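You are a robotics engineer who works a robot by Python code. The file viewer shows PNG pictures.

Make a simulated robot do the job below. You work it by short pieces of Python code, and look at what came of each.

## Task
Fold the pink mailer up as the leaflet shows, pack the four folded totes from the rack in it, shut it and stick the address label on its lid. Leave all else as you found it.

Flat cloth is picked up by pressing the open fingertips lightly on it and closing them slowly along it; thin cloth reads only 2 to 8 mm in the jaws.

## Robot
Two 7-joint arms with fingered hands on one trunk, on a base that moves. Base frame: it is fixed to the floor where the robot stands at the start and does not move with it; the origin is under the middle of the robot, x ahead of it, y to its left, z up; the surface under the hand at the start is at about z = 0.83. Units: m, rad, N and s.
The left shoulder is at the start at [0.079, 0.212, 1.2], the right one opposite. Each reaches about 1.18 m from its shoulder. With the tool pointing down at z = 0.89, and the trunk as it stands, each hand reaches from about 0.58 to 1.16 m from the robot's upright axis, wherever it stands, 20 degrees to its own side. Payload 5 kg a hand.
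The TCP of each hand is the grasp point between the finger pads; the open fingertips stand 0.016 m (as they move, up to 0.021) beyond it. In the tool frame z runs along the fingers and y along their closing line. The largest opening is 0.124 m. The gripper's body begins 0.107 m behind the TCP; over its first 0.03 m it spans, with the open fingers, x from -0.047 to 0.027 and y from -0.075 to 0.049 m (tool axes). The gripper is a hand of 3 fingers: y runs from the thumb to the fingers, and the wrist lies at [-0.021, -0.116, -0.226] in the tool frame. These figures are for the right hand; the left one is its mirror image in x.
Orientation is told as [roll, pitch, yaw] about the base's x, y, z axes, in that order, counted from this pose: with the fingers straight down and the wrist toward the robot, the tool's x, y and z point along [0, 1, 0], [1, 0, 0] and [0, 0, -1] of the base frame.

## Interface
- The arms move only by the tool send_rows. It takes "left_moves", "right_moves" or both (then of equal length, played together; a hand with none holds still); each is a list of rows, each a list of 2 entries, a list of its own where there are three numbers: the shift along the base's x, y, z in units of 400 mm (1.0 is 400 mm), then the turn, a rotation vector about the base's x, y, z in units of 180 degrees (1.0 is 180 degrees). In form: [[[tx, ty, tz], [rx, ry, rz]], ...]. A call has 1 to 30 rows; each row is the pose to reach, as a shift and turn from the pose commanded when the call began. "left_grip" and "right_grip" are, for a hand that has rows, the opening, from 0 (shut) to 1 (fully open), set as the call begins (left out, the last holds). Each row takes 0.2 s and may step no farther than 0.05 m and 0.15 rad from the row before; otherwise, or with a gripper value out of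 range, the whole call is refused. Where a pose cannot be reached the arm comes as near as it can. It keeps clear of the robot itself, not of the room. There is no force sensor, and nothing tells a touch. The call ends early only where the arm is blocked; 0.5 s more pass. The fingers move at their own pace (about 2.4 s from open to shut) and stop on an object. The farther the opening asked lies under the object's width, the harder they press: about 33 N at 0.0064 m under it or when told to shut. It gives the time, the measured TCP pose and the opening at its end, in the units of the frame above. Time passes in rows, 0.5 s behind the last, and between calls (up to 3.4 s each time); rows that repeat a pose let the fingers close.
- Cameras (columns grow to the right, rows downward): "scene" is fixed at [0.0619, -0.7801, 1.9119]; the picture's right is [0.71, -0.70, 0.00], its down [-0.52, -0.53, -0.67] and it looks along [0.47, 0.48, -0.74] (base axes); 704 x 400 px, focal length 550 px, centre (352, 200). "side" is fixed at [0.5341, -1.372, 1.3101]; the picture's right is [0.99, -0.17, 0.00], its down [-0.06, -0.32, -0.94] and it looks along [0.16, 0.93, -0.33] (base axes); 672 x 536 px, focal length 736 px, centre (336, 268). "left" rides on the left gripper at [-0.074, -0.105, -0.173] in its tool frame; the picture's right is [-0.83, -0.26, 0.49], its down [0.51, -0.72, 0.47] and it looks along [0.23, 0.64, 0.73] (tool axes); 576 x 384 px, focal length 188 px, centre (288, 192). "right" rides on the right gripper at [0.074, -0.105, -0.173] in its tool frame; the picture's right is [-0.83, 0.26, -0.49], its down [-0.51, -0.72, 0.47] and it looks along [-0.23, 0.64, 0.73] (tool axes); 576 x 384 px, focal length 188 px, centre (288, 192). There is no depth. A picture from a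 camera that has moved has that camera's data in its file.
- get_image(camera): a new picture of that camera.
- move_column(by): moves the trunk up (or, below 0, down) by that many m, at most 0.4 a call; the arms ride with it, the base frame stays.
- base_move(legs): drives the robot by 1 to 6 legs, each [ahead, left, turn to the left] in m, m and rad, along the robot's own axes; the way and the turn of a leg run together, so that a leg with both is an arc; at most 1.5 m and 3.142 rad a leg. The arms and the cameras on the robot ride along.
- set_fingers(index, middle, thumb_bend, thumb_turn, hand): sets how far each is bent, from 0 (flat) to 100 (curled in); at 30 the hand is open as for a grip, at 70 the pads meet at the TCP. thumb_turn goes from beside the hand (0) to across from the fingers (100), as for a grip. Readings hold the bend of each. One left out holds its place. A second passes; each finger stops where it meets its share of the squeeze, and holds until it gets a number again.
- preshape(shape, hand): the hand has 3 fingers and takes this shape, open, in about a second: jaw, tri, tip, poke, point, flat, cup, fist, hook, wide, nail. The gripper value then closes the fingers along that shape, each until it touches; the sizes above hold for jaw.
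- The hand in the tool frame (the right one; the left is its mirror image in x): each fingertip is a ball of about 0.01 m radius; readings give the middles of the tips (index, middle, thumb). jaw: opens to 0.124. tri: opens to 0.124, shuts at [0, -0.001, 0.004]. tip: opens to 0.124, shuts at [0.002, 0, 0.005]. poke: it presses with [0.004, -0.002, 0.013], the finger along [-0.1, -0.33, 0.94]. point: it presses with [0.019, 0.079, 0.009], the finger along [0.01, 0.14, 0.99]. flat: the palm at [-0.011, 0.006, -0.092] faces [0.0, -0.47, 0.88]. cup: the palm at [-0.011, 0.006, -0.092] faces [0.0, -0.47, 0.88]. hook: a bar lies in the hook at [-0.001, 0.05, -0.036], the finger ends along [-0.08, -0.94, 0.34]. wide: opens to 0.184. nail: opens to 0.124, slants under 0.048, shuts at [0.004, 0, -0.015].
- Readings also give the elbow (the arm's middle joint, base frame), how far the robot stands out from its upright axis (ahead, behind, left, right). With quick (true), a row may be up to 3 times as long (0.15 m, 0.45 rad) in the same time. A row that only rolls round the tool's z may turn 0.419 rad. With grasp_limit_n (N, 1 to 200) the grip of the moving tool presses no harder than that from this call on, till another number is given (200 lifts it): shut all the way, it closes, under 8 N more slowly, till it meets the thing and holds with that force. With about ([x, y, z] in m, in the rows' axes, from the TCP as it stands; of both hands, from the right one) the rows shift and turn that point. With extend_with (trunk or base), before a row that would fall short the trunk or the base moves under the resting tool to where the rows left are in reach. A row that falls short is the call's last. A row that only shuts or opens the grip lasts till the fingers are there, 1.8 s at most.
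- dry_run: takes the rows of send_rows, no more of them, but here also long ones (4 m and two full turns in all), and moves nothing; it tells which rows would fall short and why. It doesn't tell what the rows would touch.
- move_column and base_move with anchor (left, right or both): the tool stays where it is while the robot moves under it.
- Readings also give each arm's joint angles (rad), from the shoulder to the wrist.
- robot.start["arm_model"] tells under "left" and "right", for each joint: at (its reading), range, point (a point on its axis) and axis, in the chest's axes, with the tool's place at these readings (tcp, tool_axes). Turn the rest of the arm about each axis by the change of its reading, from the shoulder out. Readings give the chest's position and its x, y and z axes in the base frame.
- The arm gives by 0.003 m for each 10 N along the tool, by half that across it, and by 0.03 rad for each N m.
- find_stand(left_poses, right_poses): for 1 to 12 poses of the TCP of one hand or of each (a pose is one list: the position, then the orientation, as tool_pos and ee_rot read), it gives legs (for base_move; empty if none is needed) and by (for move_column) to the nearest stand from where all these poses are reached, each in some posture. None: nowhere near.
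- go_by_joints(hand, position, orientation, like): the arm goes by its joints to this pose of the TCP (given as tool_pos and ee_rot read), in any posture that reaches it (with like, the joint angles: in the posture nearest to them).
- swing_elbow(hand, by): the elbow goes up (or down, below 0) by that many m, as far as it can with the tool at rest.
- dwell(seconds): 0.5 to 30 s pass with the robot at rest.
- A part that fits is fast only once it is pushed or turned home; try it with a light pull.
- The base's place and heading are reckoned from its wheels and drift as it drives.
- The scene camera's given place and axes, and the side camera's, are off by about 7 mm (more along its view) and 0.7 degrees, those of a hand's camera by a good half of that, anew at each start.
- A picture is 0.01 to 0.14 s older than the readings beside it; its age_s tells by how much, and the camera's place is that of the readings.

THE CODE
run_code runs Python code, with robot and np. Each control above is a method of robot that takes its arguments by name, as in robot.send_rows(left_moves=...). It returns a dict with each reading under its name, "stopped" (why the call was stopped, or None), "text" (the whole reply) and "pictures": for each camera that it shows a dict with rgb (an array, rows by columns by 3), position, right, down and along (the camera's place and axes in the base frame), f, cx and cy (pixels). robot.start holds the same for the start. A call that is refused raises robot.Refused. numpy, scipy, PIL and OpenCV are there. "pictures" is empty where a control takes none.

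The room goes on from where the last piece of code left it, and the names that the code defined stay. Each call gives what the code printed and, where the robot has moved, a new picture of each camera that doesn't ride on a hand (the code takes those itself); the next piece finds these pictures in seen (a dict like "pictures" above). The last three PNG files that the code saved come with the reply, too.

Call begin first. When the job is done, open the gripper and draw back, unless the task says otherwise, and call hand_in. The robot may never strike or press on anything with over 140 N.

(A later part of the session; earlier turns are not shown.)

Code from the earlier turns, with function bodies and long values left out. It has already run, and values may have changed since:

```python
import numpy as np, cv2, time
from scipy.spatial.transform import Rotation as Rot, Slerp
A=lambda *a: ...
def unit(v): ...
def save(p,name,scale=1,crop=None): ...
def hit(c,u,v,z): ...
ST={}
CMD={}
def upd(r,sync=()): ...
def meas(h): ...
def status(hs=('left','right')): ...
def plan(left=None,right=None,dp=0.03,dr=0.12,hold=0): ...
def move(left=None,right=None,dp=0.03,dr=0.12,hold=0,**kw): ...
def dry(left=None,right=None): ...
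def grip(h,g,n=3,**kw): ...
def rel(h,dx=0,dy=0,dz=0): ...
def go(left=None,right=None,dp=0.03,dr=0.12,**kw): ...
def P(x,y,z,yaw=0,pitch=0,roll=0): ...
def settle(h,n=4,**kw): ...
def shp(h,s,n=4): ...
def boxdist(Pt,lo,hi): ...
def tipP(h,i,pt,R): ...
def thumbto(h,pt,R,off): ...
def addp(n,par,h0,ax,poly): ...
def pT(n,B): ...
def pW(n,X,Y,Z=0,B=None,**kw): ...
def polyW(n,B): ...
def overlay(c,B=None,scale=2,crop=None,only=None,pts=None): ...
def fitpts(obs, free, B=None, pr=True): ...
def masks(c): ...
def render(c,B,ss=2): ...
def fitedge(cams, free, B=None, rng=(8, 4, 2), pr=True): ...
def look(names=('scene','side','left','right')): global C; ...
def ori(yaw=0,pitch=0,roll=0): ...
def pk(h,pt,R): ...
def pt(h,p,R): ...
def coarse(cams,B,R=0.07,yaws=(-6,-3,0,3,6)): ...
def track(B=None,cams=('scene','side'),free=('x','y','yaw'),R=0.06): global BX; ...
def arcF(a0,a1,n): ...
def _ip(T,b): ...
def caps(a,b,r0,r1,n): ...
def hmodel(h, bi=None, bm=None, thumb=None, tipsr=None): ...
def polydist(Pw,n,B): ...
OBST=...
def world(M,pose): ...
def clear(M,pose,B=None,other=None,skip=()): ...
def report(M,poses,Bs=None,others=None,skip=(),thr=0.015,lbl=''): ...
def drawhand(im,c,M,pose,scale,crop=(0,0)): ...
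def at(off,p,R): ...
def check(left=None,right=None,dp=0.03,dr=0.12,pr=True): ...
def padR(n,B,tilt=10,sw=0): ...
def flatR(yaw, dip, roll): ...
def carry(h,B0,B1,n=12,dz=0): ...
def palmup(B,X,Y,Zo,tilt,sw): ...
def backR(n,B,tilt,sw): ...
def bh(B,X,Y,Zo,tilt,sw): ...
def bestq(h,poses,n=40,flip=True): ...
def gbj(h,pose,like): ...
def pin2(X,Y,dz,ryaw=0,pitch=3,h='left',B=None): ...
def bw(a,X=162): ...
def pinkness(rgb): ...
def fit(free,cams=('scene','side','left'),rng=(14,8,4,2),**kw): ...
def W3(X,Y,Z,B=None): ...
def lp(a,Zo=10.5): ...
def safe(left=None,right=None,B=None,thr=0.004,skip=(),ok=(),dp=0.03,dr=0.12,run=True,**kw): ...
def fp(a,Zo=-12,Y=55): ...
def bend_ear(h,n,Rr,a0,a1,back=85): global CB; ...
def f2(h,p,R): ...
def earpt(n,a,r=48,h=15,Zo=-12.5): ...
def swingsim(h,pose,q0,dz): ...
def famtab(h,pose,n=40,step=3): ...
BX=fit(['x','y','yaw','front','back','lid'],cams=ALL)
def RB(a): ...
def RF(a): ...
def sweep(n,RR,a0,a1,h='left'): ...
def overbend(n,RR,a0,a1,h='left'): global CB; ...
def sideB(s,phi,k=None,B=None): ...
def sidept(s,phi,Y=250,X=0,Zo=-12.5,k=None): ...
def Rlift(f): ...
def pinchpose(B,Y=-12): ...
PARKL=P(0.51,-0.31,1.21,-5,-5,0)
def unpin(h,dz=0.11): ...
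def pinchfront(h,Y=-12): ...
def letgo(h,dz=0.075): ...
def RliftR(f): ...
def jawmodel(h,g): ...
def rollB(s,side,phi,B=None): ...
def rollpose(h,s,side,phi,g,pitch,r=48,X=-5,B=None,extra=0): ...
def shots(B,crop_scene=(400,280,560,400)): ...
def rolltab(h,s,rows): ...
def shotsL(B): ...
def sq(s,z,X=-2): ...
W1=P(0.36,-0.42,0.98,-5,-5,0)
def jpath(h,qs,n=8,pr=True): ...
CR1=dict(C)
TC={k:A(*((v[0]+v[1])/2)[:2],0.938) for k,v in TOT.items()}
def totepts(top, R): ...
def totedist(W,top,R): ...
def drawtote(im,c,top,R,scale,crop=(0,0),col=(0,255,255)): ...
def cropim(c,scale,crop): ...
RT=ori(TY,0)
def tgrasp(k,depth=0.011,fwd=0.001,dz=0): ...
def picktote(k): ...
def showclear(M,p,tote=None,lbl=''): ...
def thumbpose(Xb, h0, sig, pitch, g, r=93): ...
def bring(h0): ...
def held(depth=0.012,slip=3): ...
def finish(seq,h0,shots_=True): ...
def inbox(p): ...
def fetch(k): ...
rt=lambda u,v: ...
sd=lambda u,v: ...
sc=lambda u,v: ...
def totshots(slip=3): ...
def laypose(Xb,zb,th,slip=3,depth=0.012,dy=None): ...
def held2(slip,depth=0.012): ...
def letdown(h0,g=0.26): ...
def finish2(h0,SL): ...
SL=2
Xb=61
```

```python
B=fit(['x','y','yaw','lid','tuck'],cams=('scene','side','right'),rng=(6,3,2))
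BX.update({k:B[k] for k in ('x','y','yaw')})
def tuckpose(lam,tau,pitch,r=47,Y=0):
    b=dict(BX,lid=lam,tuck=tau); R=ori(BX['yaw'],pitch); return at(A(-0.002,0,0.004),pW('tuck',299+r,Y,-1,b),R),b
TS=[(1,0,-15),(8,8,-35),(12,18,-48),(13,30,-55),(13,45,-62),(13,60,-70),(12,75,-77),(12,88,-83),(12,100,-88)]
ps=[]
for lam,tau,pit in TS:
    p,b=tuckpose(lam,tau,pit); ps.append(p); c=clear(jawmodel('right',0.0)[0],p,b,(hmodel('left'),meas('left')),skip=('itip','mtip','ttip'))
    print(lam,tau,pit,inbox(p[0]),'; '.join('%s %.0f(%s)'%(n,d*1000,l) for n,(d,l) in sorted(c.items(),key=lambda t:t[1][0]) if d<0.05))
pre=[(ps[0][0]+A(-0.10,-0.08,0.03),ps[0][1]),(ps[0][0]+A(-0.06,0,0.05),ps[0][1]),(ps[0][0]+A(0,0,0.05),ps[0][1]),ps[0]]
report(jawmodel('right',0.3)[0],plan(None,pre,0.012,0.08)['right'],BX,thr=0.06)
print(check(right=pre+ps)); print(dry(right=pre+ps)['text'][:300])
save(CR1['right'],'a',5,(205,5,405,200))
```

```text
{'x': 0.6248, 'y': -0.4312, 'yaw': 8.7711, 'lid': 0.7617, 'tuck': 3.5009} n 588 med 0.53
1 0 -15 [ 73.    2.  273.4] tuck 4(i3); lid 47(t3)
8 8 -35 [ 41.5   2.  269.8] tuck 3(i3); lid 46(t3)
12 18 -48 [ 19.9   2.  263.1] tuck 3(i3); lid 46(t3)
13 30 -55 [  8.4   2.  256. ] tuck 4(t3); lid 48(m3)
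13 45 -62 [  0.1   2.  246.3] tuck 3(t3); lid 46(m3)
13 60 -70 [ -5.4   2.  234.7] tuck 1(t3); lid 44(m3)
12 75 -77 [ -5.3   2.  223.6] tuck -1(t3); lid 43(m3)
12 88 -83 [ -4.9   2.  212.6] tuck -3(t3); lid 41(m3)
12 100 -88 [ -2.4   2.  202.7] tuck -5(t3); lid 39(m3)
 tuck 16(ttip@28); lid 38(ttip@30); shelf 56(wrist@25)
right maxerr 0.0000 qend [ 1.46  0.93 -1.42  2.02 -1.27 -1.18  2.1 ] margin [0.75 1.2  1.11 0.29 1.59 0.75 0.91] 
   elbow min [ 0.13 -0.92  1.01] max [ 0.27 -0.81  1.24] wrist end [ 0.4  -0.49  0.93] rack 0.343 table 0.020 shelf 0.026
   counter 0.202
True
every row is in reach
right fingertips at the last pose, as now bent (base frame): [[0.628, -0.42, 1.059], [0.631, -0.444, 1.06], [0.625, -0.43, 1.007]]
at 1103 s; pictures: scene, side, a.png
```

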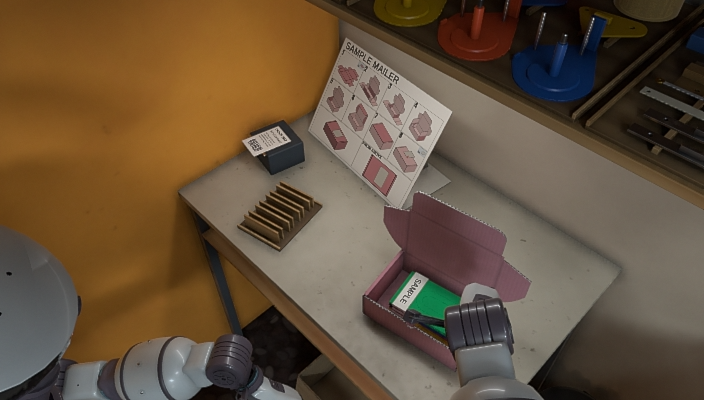

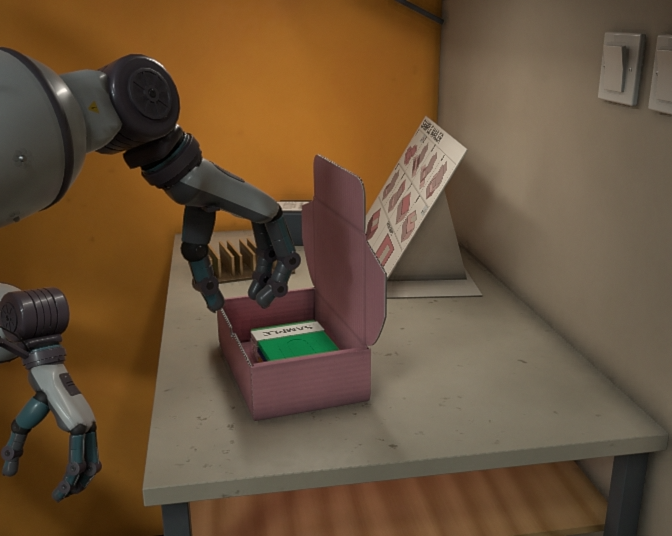

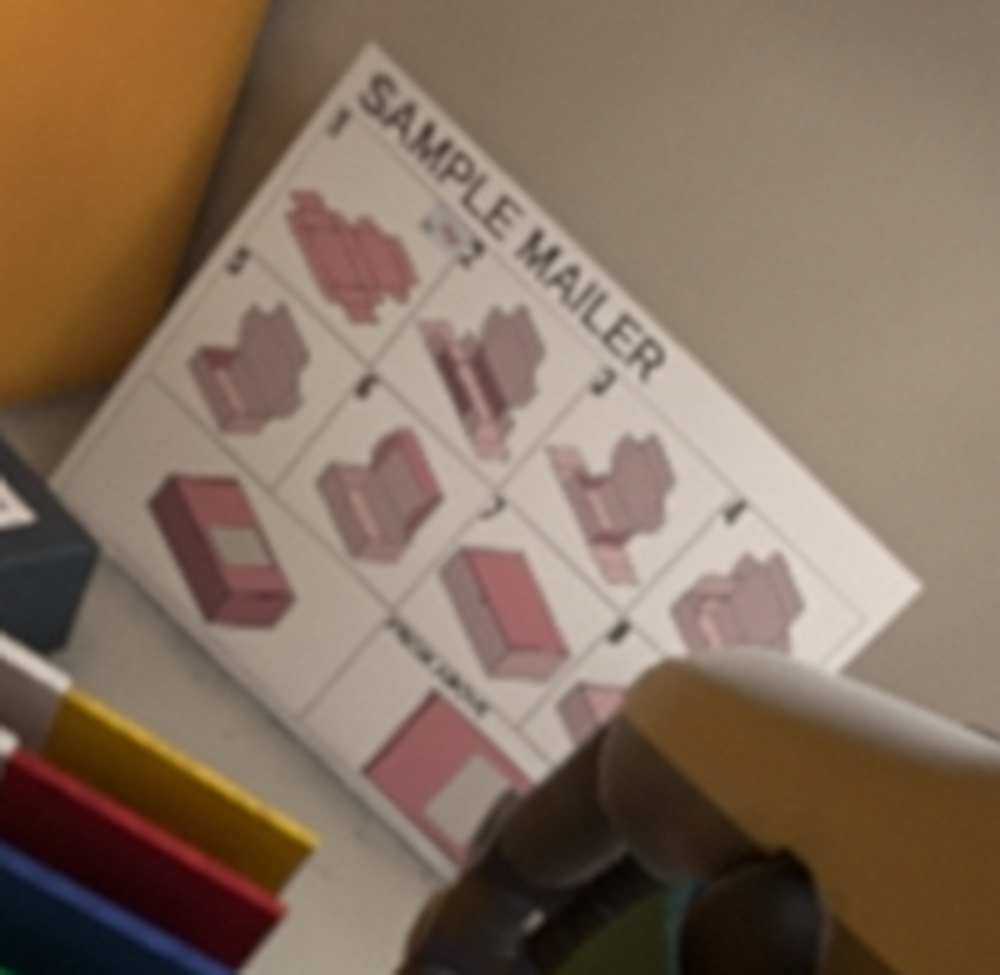

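```python
BX.update(lid=1,tuck=2)
TS=[(1,2,-20),(7,9,-35),(11,18,-48),(12,30,-56),(12,45,-64),(12,60,-73),(11,75,-81),(10,88,-88)]
ps=[tuckpose(l,t,p,r=50)[0] for l,t,p in TS]
pre=[(ps[0][0]+A(-0.11,-0.08,0.02),ps[0][1]),(ps[0][0]+A(-0.06,0,0.045),ps[0][1]),(ps[0][0]+A(-0.002,0,0.045),ps[0][1]),ps[0]]
move(right=[pre[0]],dp=0.025,right_grip=0.3)
safe(right=pre[1:3],dp=0.02); safe(right=pre[3:],dp=0.008,hold=1)
look(('side',)); save(overlay(C['side'],BX,scale=3,crop=(200,60,420,430)),'a')
grip('right',0,grasp_limit_n=200); print(np.array(ST['right_fingertips'])[:,1])
go(right=ps[1:4],dp=0.005,dr=0.06,hold=1)
status(); print(np.array(ST['right_fingertips'])[:,1])
look(); B=fit(['x','y','yaw','pitch','lid','tuck'],cams=('scene','side'),lid=12,tuck=30)
save(overlay(C['side'],B,scale=3,crop=(200,60,420,430)),'b')
```

```text
right all clear
right all clear
[ 0.007   0.0078 -0.0093]
left p [ 0.2429 -0.3471  0.6399] rpy [-25.   18.  -23.5] err mm [ 1.4  0.4 -1.1] deg [ 0.2 -0.  -0.1] gap 0.0671 bend [48.0, 48.0, 49.0, 100.0]
    q [0.501, 0.354, -0.661, 2.175, 0.463, -1.447, 0.614] elbow [-0.0629, 0.0736, 0.7408]
right p [ 0.6345 -0.4292  1.0908] rpy [ -0.1 -55.3   8.8] err mm [ 0.6 -1.5 -0.5] deg [-0.2  0.7 -0. ] gap 0.0 bend [70.0, 70.0, 69.0, 100.0]
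    q [1.749, 1.019, -1.354, 2.215, -0.213, -1.014, 1.546] elbow [0.1872, -0.8839, 1.1125]
[ 0.007   0.0093 -0.0093]
{'x': 0.634, 'y': -0.4324, 'yaw': 10.0918, 'pitch': -0.1112, 'lid': 18.7341, 'tuck': 14.28} n 428 med 0.39
at 1114 s; pictures: scene, side, a.png, b.png
```

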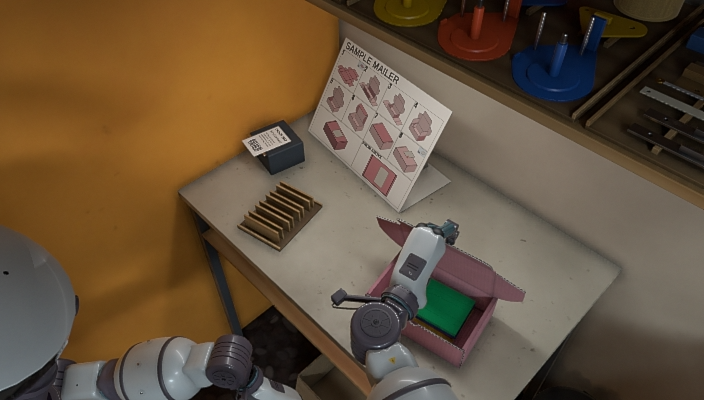

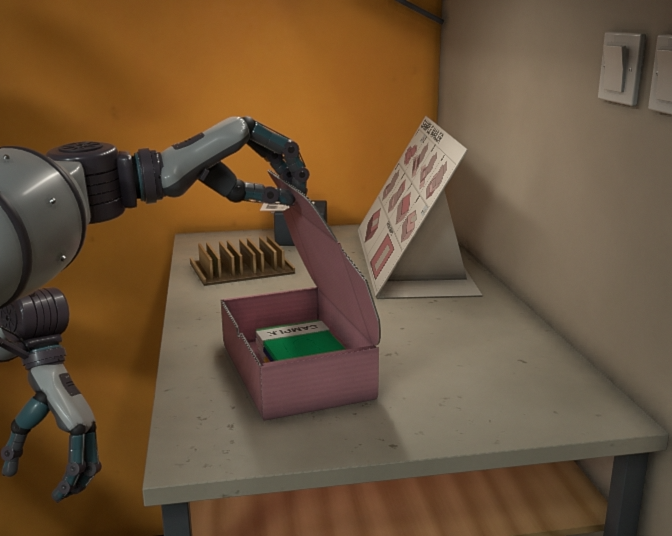

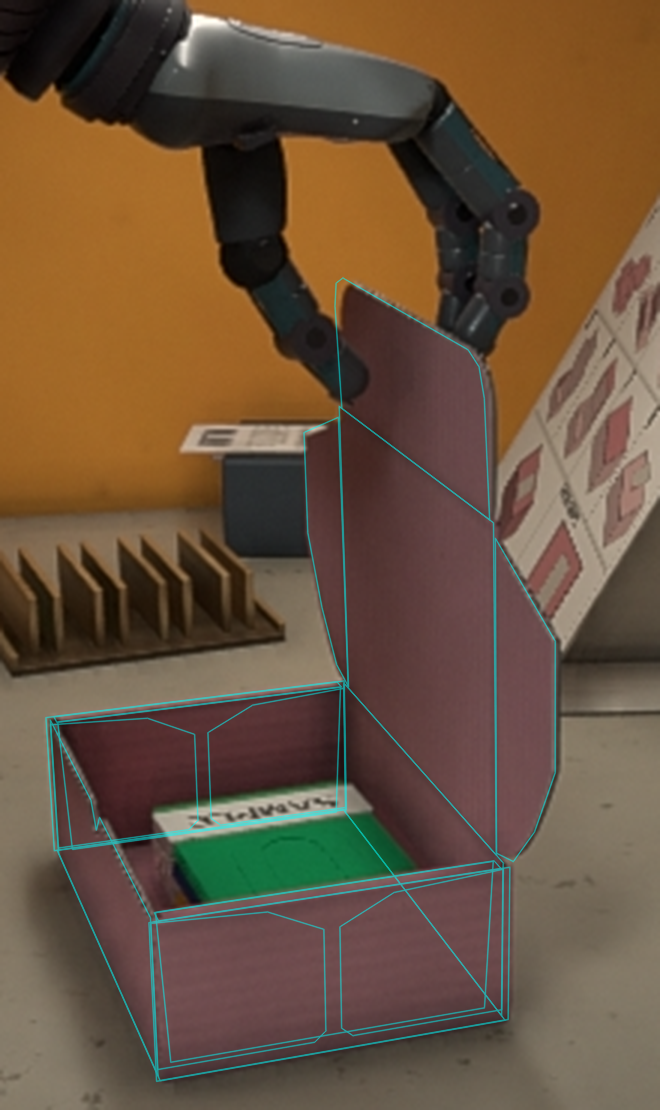

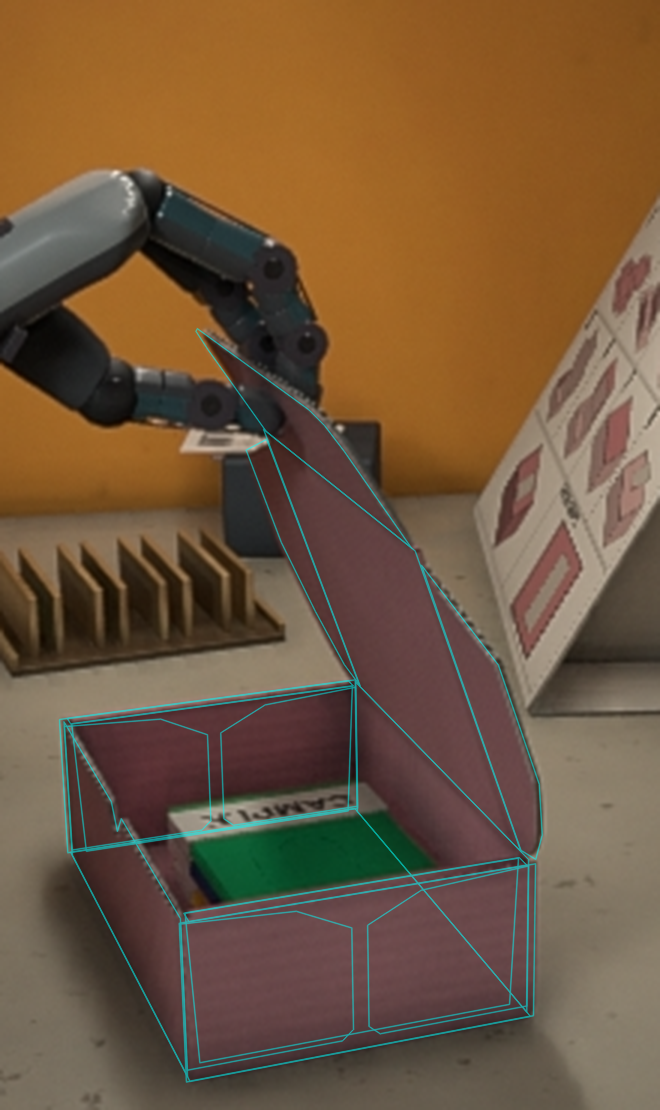

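```python
BX.update({k:B[k] for k in ('x','y','yaw')})
def tstep(l,t,p):
    global B
    go(right=[tuckpose(l,t,p,r=50)[0]],dp=0.004,dr=0.05,hold=1)
    look(('scene','side')); B=fit(['x','y','yaw','pitch','lid','tuck'],cams=('scene','side'),lid=(l+B['lid'])/2,tuck=(t+B['tuck'])/2)
    print('   err',((meas('right')[0]-CMD['right'][0])*1000).round(1),np.array(ST['right_fingertips'])[:,1])
    BX.update({k:B[k] for k in ('x','y','yaw')})
tstep(14,33,-62); tstep(9,45,-66)
save(overlay(C['side'],B,scale=3,crop=(200,60,420,430)),'b')
```

```text
{'x': 0.6363, 'y': -0.4323, 'yaw': 10.8706, 'pitch': -0.0073, 'lid': 18.477, 'tuck': 20.0552} n 487 med 0.37
   err [-0.8  0.8  1.7] [ 0.007   0.0093 -0.0088]
{'x': 0.652, 'y': -0.4312, 'yaw': 12.4622, 'pitch': -0.5921, 'lid': 18.8354, 'tuck': 23.1442} n 443 med 0.41
   err [-1.3 -0.6  0.6] [ 0.0076  0.0087 -0.0088]
at 1116 s; pictures: scene, side, b.png
```

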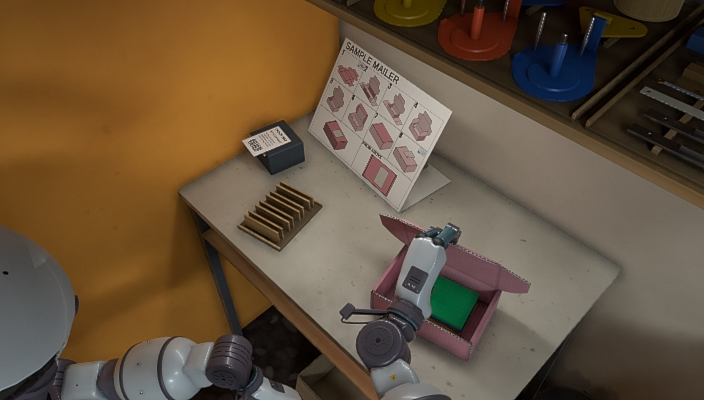

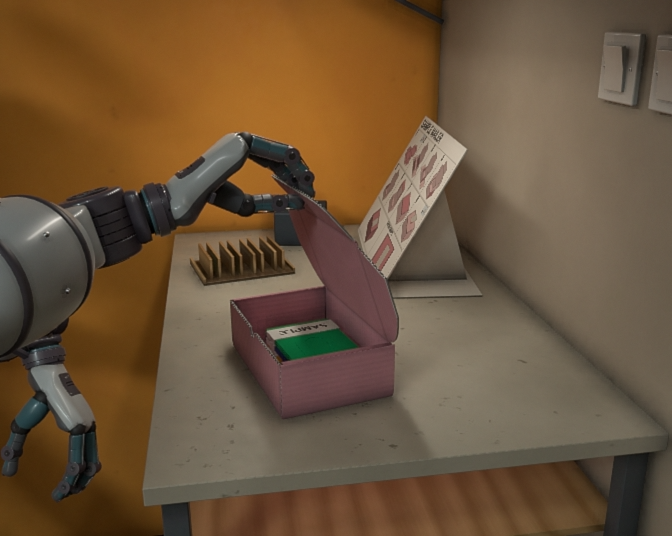

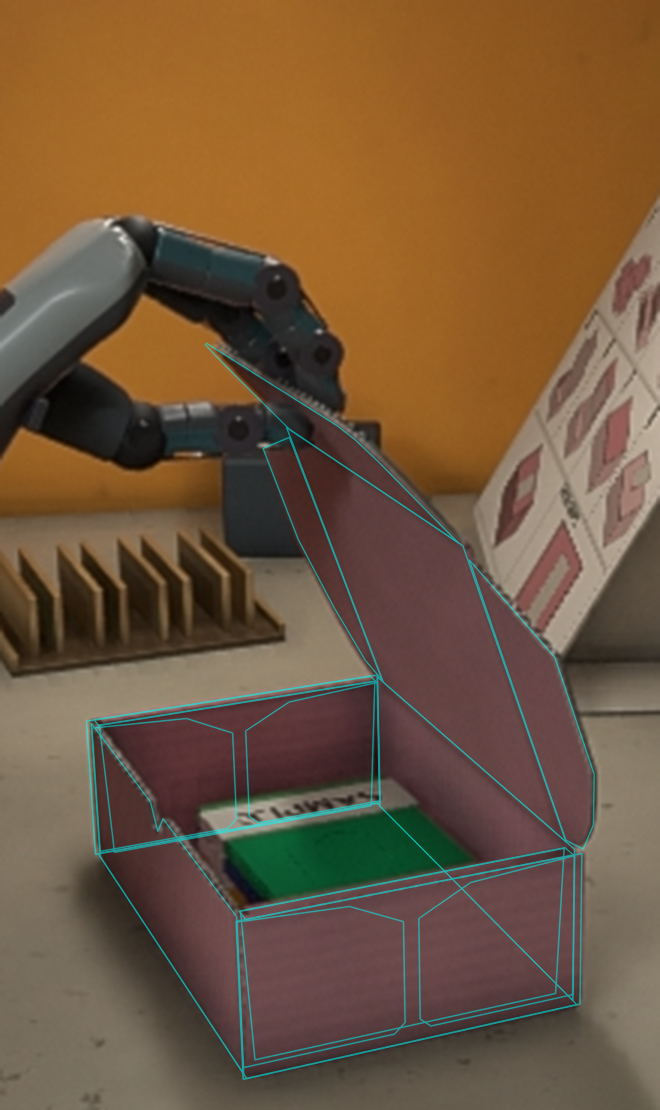

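```python
go(right=[tuckpose(14,14,-48,r=48)[0],tuckpose(7,7,-28,r=49)[0],tuckpose(3,4,-15,r=49)[0]],dp=0.006,dr=0.06,hold=1)
grip('right',0.3)
p=CMD['right']; go(right=[(p[0]+A(-0.004,0,0.045),ori(BX['yaw'],-20)),(p[0]+A(-0.07,-0.02,0.04),ori(BX['yaw'],-20))],dp=0.015)
go(right=[P(0.52,-0.68,1.05,20,0,0)])
look(); B=fit(['x','y','yaw','lid','tuck'],cams=('scene','side','right'),lid=2,tuck=4); BX.update(B)
save(overlay(C['side'],B,scale=3,crop=(200,60,420,430)),'b')
for k in list(OBST): print(k,OBST[k])
```

```text
{'x': 0.6543, 'y': -0.4338, 'yaw': 13.6683, 'lid': 3.9788, 'tuck': 7.9684} n 721 med 0.53
table ((0.444, -0.675, 0.8), (1.06, 0.31, 0.83))
wall ((1.05, -2, 0), (1.2, 1, 2))
rack ((0.5, -0.07, 0.8), (0.7, 0.13, 0.945))
lwall ((-1, 0.3, 0), (1.2, 1, 2))
disp ((0.63, 0.15, 0.8), (0.8, 0.26, 0.9))
counter ((0.42, -2, 0), (1.06, -1.01, 0.92))
items ((0.42, -2, 0), (1.06, -1.06, 1.4))
shelf ((0.62, -1, 1.41), (1.06, 0.31, 1.6))
at 1127 s; pictures: scene, side, b.png
```

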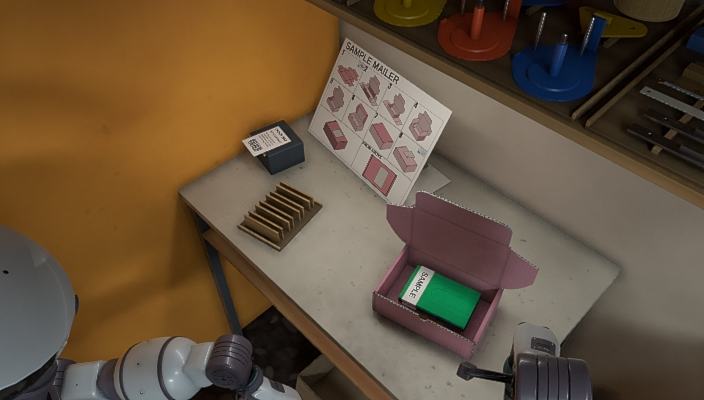

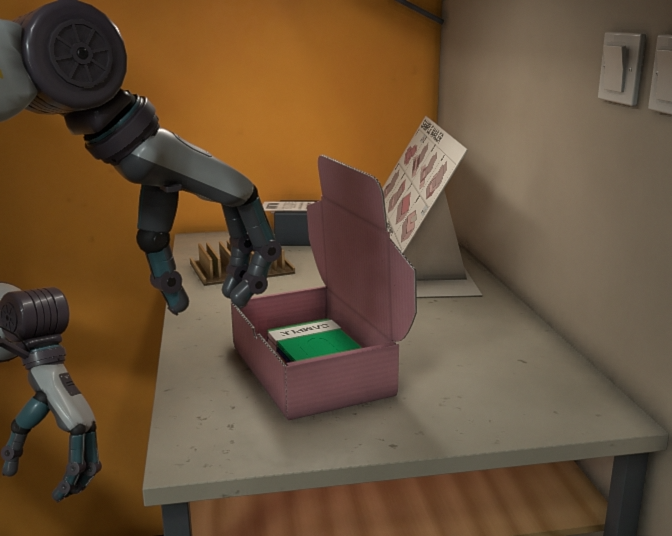

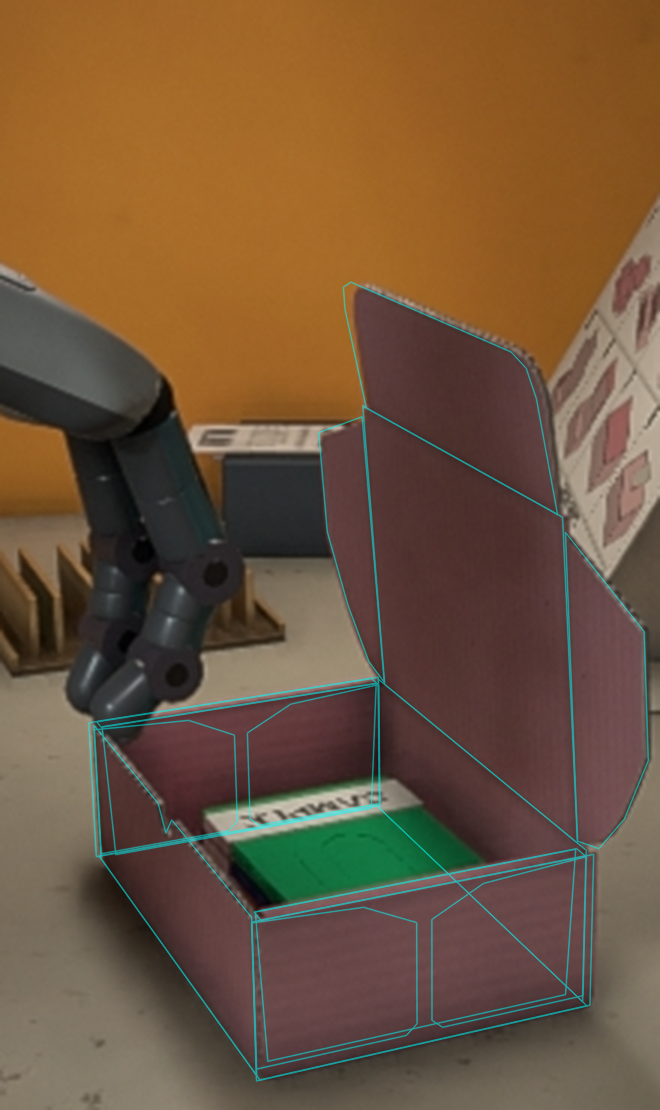

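```python
BX.update(lid=4,tuck=4)
OBST['rack']=((0.49,-0.08,0.8),(0.70,0.14,0.89))
def dustpose(h,s,delta,B,rev=False,lead=0,u=103,d=44,lam=0):
    sg=1 if s=='L' else -1; b=dict(B,lid=lam,**{'dust'+s:delta})
    R=ori(B['yaw']+sg*(delta+lead)+(180 if rev else 0),0)
    return at(A(-0.002 if h=='right' else 0.002,0,0.004),pW('dust'+s,150+u,sg*(107+d),-1,b),R),b
ds=np.linspace(0,98,8)
def tryd(h,s,B,rev):
    ps=[dustpose(h,s,a,B,rev)[0] for a in ds]
    res=bestq(h,ps,n=16,flip=False)
    out=' | '.join('m%.2f ey %.2f..%.2f ez %.2f..%.2f'%(m,E[:,1].min(),E[:,1].max(),E[:,2].min(),E[:,2].max()) for m,q,E in res[:3])
    print(h,s,'rev' if rev else 'fwd',(round(B['x'],2),round(B['y'],2),round(B['yaw'])),out)
for x,y,yaw in ((0.62,-0.46,10),(0.62,-0.48,-20),(0.62,-0.48,40)):
    b=dict(BX,x=x,y=y,yaw=yaw); tryd('right','R',b,False); tryd('left','L',b,False)
tryd('left','L',dict(BX,x=0.645,y=-0.495,yaw=72),True); tryd('left','L',dict(BX,x=0.62,y=-0.495,yaw=50),True)
tryd('right','R',dict(BX,x=0.62,y=-0.49,yaw=-30),True); tryd('right','R',dict(BX,x=0.60,y=-0.45,yaw=-55),True)
b=dict(BX,x=0.62,y=-0.46,yaw=10)
for rev in (False,True):
    for a in (0,50,98):
        p,bb=dustpose('right','R',a,b,rev); c=clear(jawmodel('right',0)[0],p,bb,skip=('itip','mtip','ttip'))
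        print(rev,a,'; '.join('%s %.0f(%s)'%(n,d*1000,l) for n,(d,l) in sorted(c.items(),key=lambda t:t[1][0]) if d<0.05))
```

```text
right R fwd (0.62, -0.46, 10) m0.03 ey -0.44..-0.33 ez 0.93..0.97 | m0.03 ey -0.86..-0.74 ez 1.21..1.26 | m0.03 ey -0.53..-0.35 ez 0.91..0.96
left L fwd (0.62, -0.46, 10) m0.03 ey -0.13..0.07 ez 1.09..1.32 | m0.03 ey -0.13..0.07 ez 1.09..1.32 | m0.03 ey -0.13..0.07 ez 1.09..1.32
right R fwd (0.62, -0.48, -20) m0.03 ey -0.84..-0.75 ez 0.98..1.32 | m0.03 ey -0.84..-0.75 ez 1.00..1.32 | m0.03 ey -0.86..-0.75 ez 1.05..1.32
left L fwd (0.62, -0.48, -20) m0.06 ey -0.14..0.05 ez 1.27..1.30 | m0.03 ey -0.14..0.05 ez 1.17..1.26 | m0.03 ey -0.14..0.03 ez 1.11..1.26
right R fwd (0.62, -0.48, 40) m0.21 ey -0.82..-0.76 ez 1.18..1.21 | m0.09 ey -0.48..-0.35 ez 0.94..1.00 | m0.08 ey -0.81..-0.75 ez 1.13..1.14
left L fwd (0.62, -0.48, 40) m-0.04 ey -0.21..0.06 ez 1.19..1.42 | m-0.04 ey -0.21..0.04 ez 1.32..1.42 | m-0.04 ey -0.21..0.06 ez 1.20..1.42
left L rev (0.65, -0.49, 72) m0.58 ey 0.05..0.13 ez 1.16..1.24 | m0.48 ey 0.04..0.12 ez 1.13..1.19 | m0.38 ey 0.03..0.11 ez 1.09..1.13
left L rev (0.62, -0.49, 50) m0.50 ey 0.08..0.14 ez 1.21..1.35 | m0.34 ey 0.06..0.12 ez 1.10..1.14 | m0.27 ey 0.05..0.11 ez 1.08..1.10
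right R rev (0.62, -0.49, -30) m0.14 ey -0.89..-0.78 ez 1.29..1.34 | m0.08 ey -0.90..-0.79 ez 1.26..1.29 | m0.08 ey -0.90..-0.79 ez 1.26..1.29
right R rev (0.6, -0.45, -55) m0.36 ey -0.93..-0.88 ez 1.22..1.24 | m0.16 ey -0.92..-0.86 ez 1.12..1.15 | m0.12 ey -0.92..-0.86 ez 1.11..1.13
False 0 dustR 2(t3); tuck 21(palm); lid 27(i3)
False 50 dustR 2(t3); tuck 16(palm); lid 27(i3)
False 98 dustR 2(t3); tuck 6(palm); lid 24(t1)
True 0 dustR 2(t3); tuck 20(palm); lid 25(m3)
True 50 dustR 2(t3); tuck 14(palm); lid 25(m3)
True 98 tuck -1(palm); dustR 2(t3); lid 11(m1)
at 1127 s; pictures: none, as the robot has not moved
```

```python
way=[P(0.26,-0.46,0.66,-20,12,-20),P(0.29,-0.48,0.80,-15,5,-15),P(0.32,-0.46,0.92,-10,-3,-6),W1]
report(hmodel('left'),plan(way,None,0.012,0.08)['left'],BX,others=(hmodel('right'),meas('right')),thr=0.12)
print(check(left=way)); print(dry(left=way)['text'][:300])
```

```text
table 62(m1@22)
left maxerr 0.0212 qend [ 0.76 -0.37 -0.73  2.32 -0.61 -1.98  0.2 ] margin [1.66 0.03 1.65 0.19 2.25 0.03 2.25] 
   elbow min [-0.06 -0.27  0.73] max [0.09 0.05 0.78] wrist end [ 0.22 -0.38  1.17] rack 0.234 table 0.121 shelf 0.380
False
every row is in reach
left fingertips at the last pose, as now bent (base frame): [[0.404, -0.432, 0.977], [0.405, -0.408, 0.977], [0.316, -0.417, 0.972]]
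at 1127 s; pictures: scene, side
```

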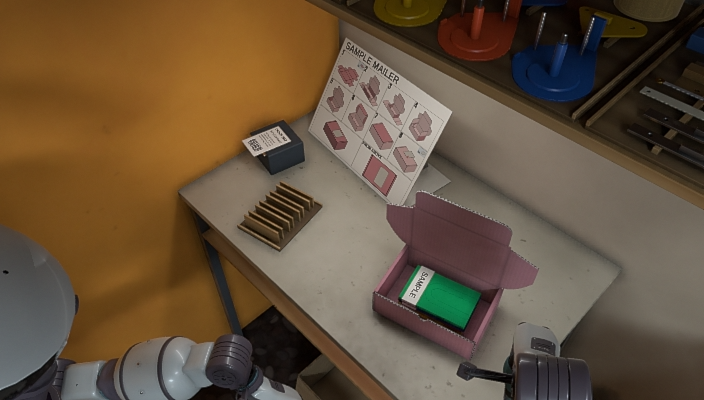

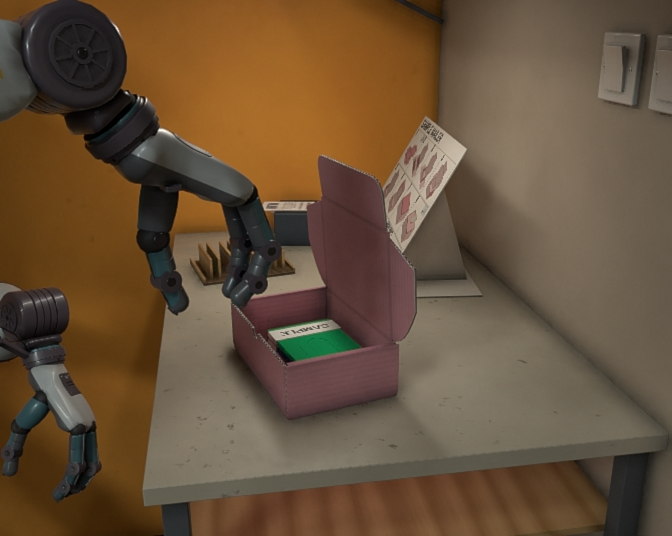

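```python
def el(h='left'): print(np.round(ST[h+'_joint angles'],2),np.round(ST[h+'_elbow'],3),np.round(meas(h)[0]-CMD[h][0],3))
move(left=way[:1],dp=0.025); el()
move(left=way[1:2],dp=0.025); el()
r=upd(robot.swing_elbow(hand='left',by=0.15),('left',)); el()
if ST['left_elbow'][1]<0.15:
    move(left=way[2:3],dp=0.025); el()
    r=upd(robot.swing_elbow(hand='left',by=max(0.01,1.2-ST['left_elbow'][2])),('left',)); el()
    go(left=[W1,P(0.42,-0.36,1.12,-5,-5,0)]); el()
```

```text
[ 0.61  0.18 -0.87  2.09  0.18 -1.46  0.76] [-0.016 -0.012  0.73 ] [ 0.    -0.001 -0.002]
[ 0.88  0.13 -1.    2.24  0.12 -1.77  0.97] [ 0.106 -0.038  0.76 ] [-0.003  0.001 -0.003]
[ 1.42  0.31 -1.46  2.24  0.43 -1.6   1.55] [0.285 0.046 0.913] [0. 0. 0.]
[ 1.63  0.22 -1.38  2.31  0.52 -1.92  1.58] [0.345 0.    0.989] [ 0.001 -0.     0.   ]
[ 2.09  0.22 -1.74  2.31  0.77 -1.62  1.98] [0.394 0.002 1.195] [0. 0. 0.]
[ 2.34  0.46 -1.48  2.24  1.14 -1.67  1.65] [0.348 0.112 1.317] [ 0.    -0.001  0.002]
at 1138 s; pictures: scene, side
```

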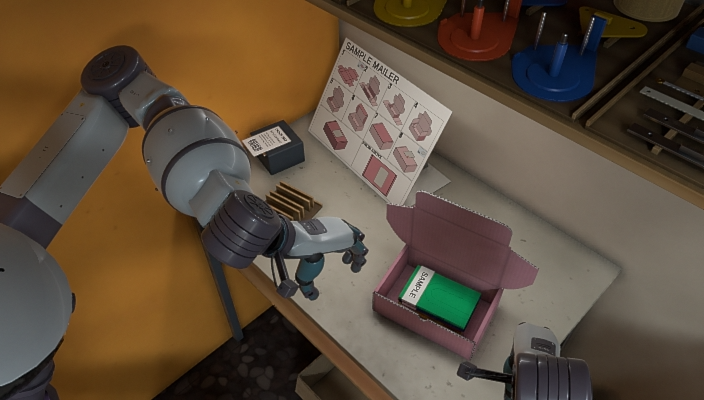

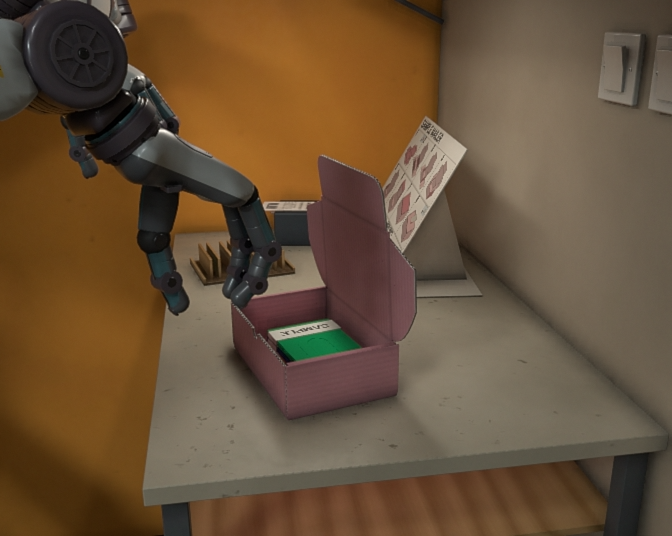

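```python
def pinchpose(B,Y=-12): return (pW('front',-129,Y,-1,B),ori(B['yaw'],0))
def pinchfront(h,Y=-12,lim=28):
    pp,Rp=pinchpose(BX,Y)
    grip(h,0.28)
    safe(**{h:[(pp+A(0,0,0.07),Rp)]},dp=0.02,hold=1)
    safe(**{h:[(pp,Rp)]},dp=0.012,hold=1,thr=0.002)
    grip(h,0,grasp_limit_n=lim)
def letgo(h,dz=0.075):
    grip(h,0.28,grasp_limit_n=200); go(**{h:rel(h,0,0,dz)},dp=0.02)
go(left=[PARKL])
pinchfront('right',-28)
B1=dict(BX,x=0.64,y=-0.495,yaw=62)
go(right=carry('right',BX,B1,n=12),dp=0.010,dr=0.07,hold=1)
BX.update(B1)
look(); B=fit(['x','y','yaw','lid','tuck'],cams=('scene','side','left','right')); BX.update(B)
save(overlay(C['scene'],B,scale=3,crop=(300,160,600,400)),'a'); save(overlay(C['left'],B,scale=3,crop=(250,80,550,350)),'c')
def dustpose(h,s,delta,B,lead=0,u=103,d=47,lam=0,tilt=8):
    sg=1 if s=='L' else -1; b=dict(B,lid=lam,**{'dust'+s:delta})
    R=ori(B['yaw']+sg*(delta+lead)+180,0,0)@np.eye(3)
    rad=unit(pW('dust'+s,150+u,sg*150,0,b)-pW('dust'+s,150+u,sg*120,0,b)); ax=unit(np.cross(A(0,0,1),rad))
    R=Rot.from_rotvec(np.radians(tilt)*ax).as_matrix()@R
    return at(A(-0.002 if h=='right' else 0.002,0,0.004),pW('dust'+s,150+u,sg*(107+d),-1,b),R),b
for a in (0,30,60,98):
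    p,bb=dustpose('left','L',a,BX,lam=1); c=clear(jawmodel('left',0.3 if a in(0,60) else 0)[0],p,bb,(hmodel('right'),meas('right')),skip=('itip','mtip','ttip'))
    print(a,'; '.join('%s %.0f(%s)'%(n,d*1000,l) for n,(d,l) in sorted(c.items(),key=lambda t:t[1][0]) if d<0.08))
```

```text
right all clear
right all clear
{'x': 0.6371, 'y': -0.5003, 'yaw': 64.1695, 'lid': 3.7265, 'tuck': 6.4974} n 720 med 0.47
0 dustL 17(t2); tuck 38(palm); lid 40(m3)
30 dustL 2(t3); lid 28(m3); tuck 33(palm)
60 dustL 17(t2); tuck 27(palm); lid 38(m3)
98 dustL 2(t3); tuck 13(palm); lid 20(m1)
at 1152 s; pictures: scene, side, a.png, c.png
```

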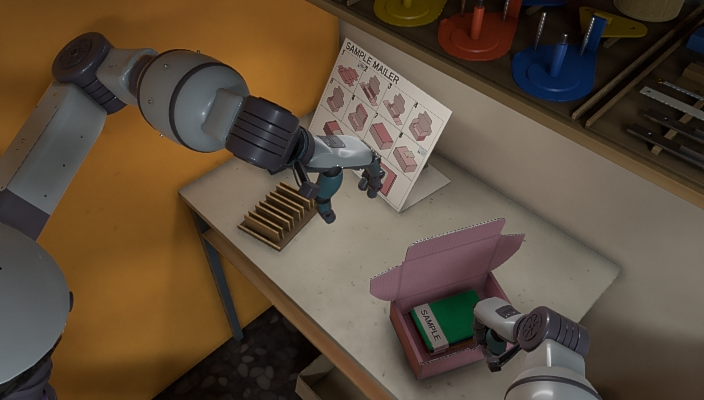

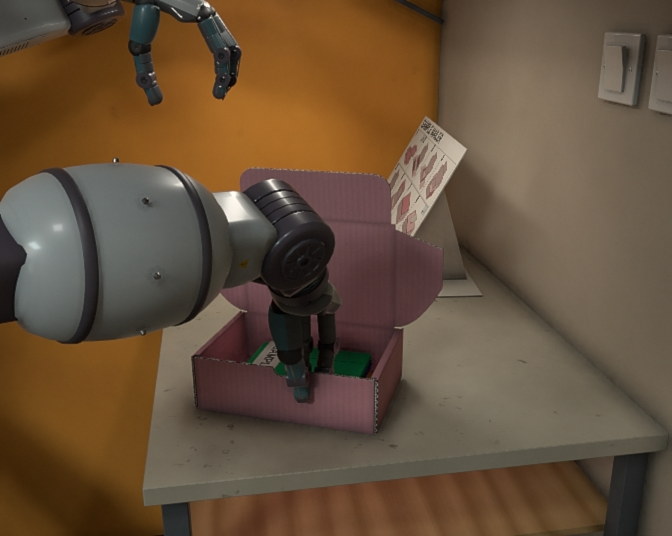

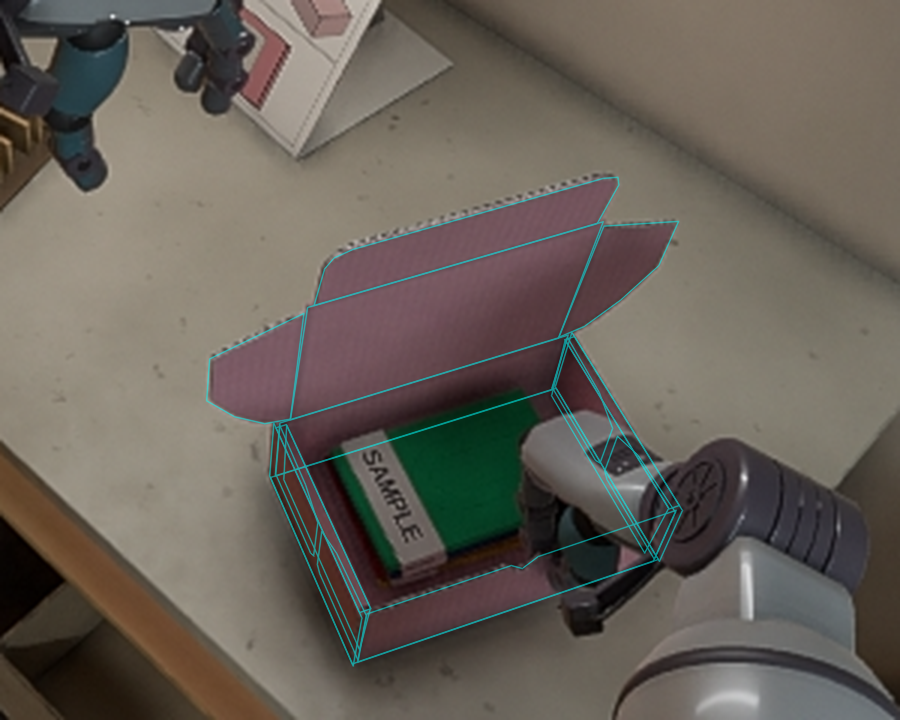

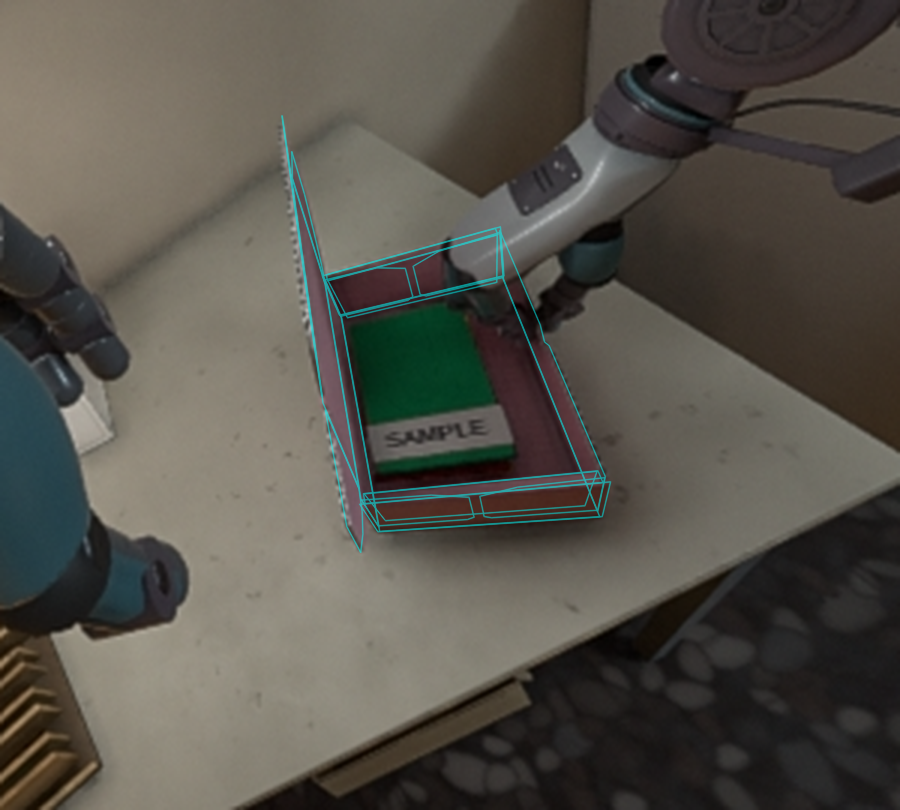

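```python
BX.update(tuck=4)
p0,_=dustpose('left','L',0,BX,lam=3.5)
outw=unit(W3(0,1,0)-W3(0,0,0))
pre=[(A(0.50,-0.36,1.14),ori(-55,0)),(p0[0]+outw*0.02+A(0,0,0.07),p0[1]),(p0[0]+outw*0.005+A(0,0,0.035),p0[1]),p0]
fold=[dustpose('left','L',a,BX,lam=np.interp(a,[0,20],[3.5,0]),lead=np.interp(a,[0,20],[0,6]))[0] for a in np.linspace(0,98,15)[1:]]
print(check(left=pre+fold)); print(dry(left=pre+fold[2::3])['text'][:200])
grip('left',0.28)
safe(left=pre[:2],dp=0.025); el()
safe(left=pre[2:],dp=0.01,hold=1); el()
look(); save(overlay(C['left'],BX,scale=3,crop=(160,60,480,340)),'c'); save(C['scene'],'a',4,(320,200,540,400))
```

```text
left maxerr 0.0000 qend [ 2.06  0.27 -1.48  1.8   0.89 -1.6   1.25] margin [0.61 0.67 1.08 0.48 0.94 0.41 1.74] 
   elbow min [0.32 0.02 1.15] max [0.39 0.17 1.33] wrist end [ 0.44 -0.42  1.24] rack 0.159 table 0.245 shelf 0.038
True
every row is in reach
left fingertips at the last pose, as now bent (base frame): [[0.584, -0.453, 1.007], [0.594, -0.431, 1.01], [0.507, -0.407, 1.009]]
left all clear
[ 1.98  0.49 -1.23  1.69  1.92 -1.34 -0.88] [0.355 0.125 1.181] [-0. -0.  0.]
left all clear
[ 1.91  0.47 -1.28  1.65  1.86 -1.29 -0.94] [0.356 0.118 1.146] [ 0.001  0.001 -0.001]
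at 1160 s; pictures: scene, side, c.png, a.png
```

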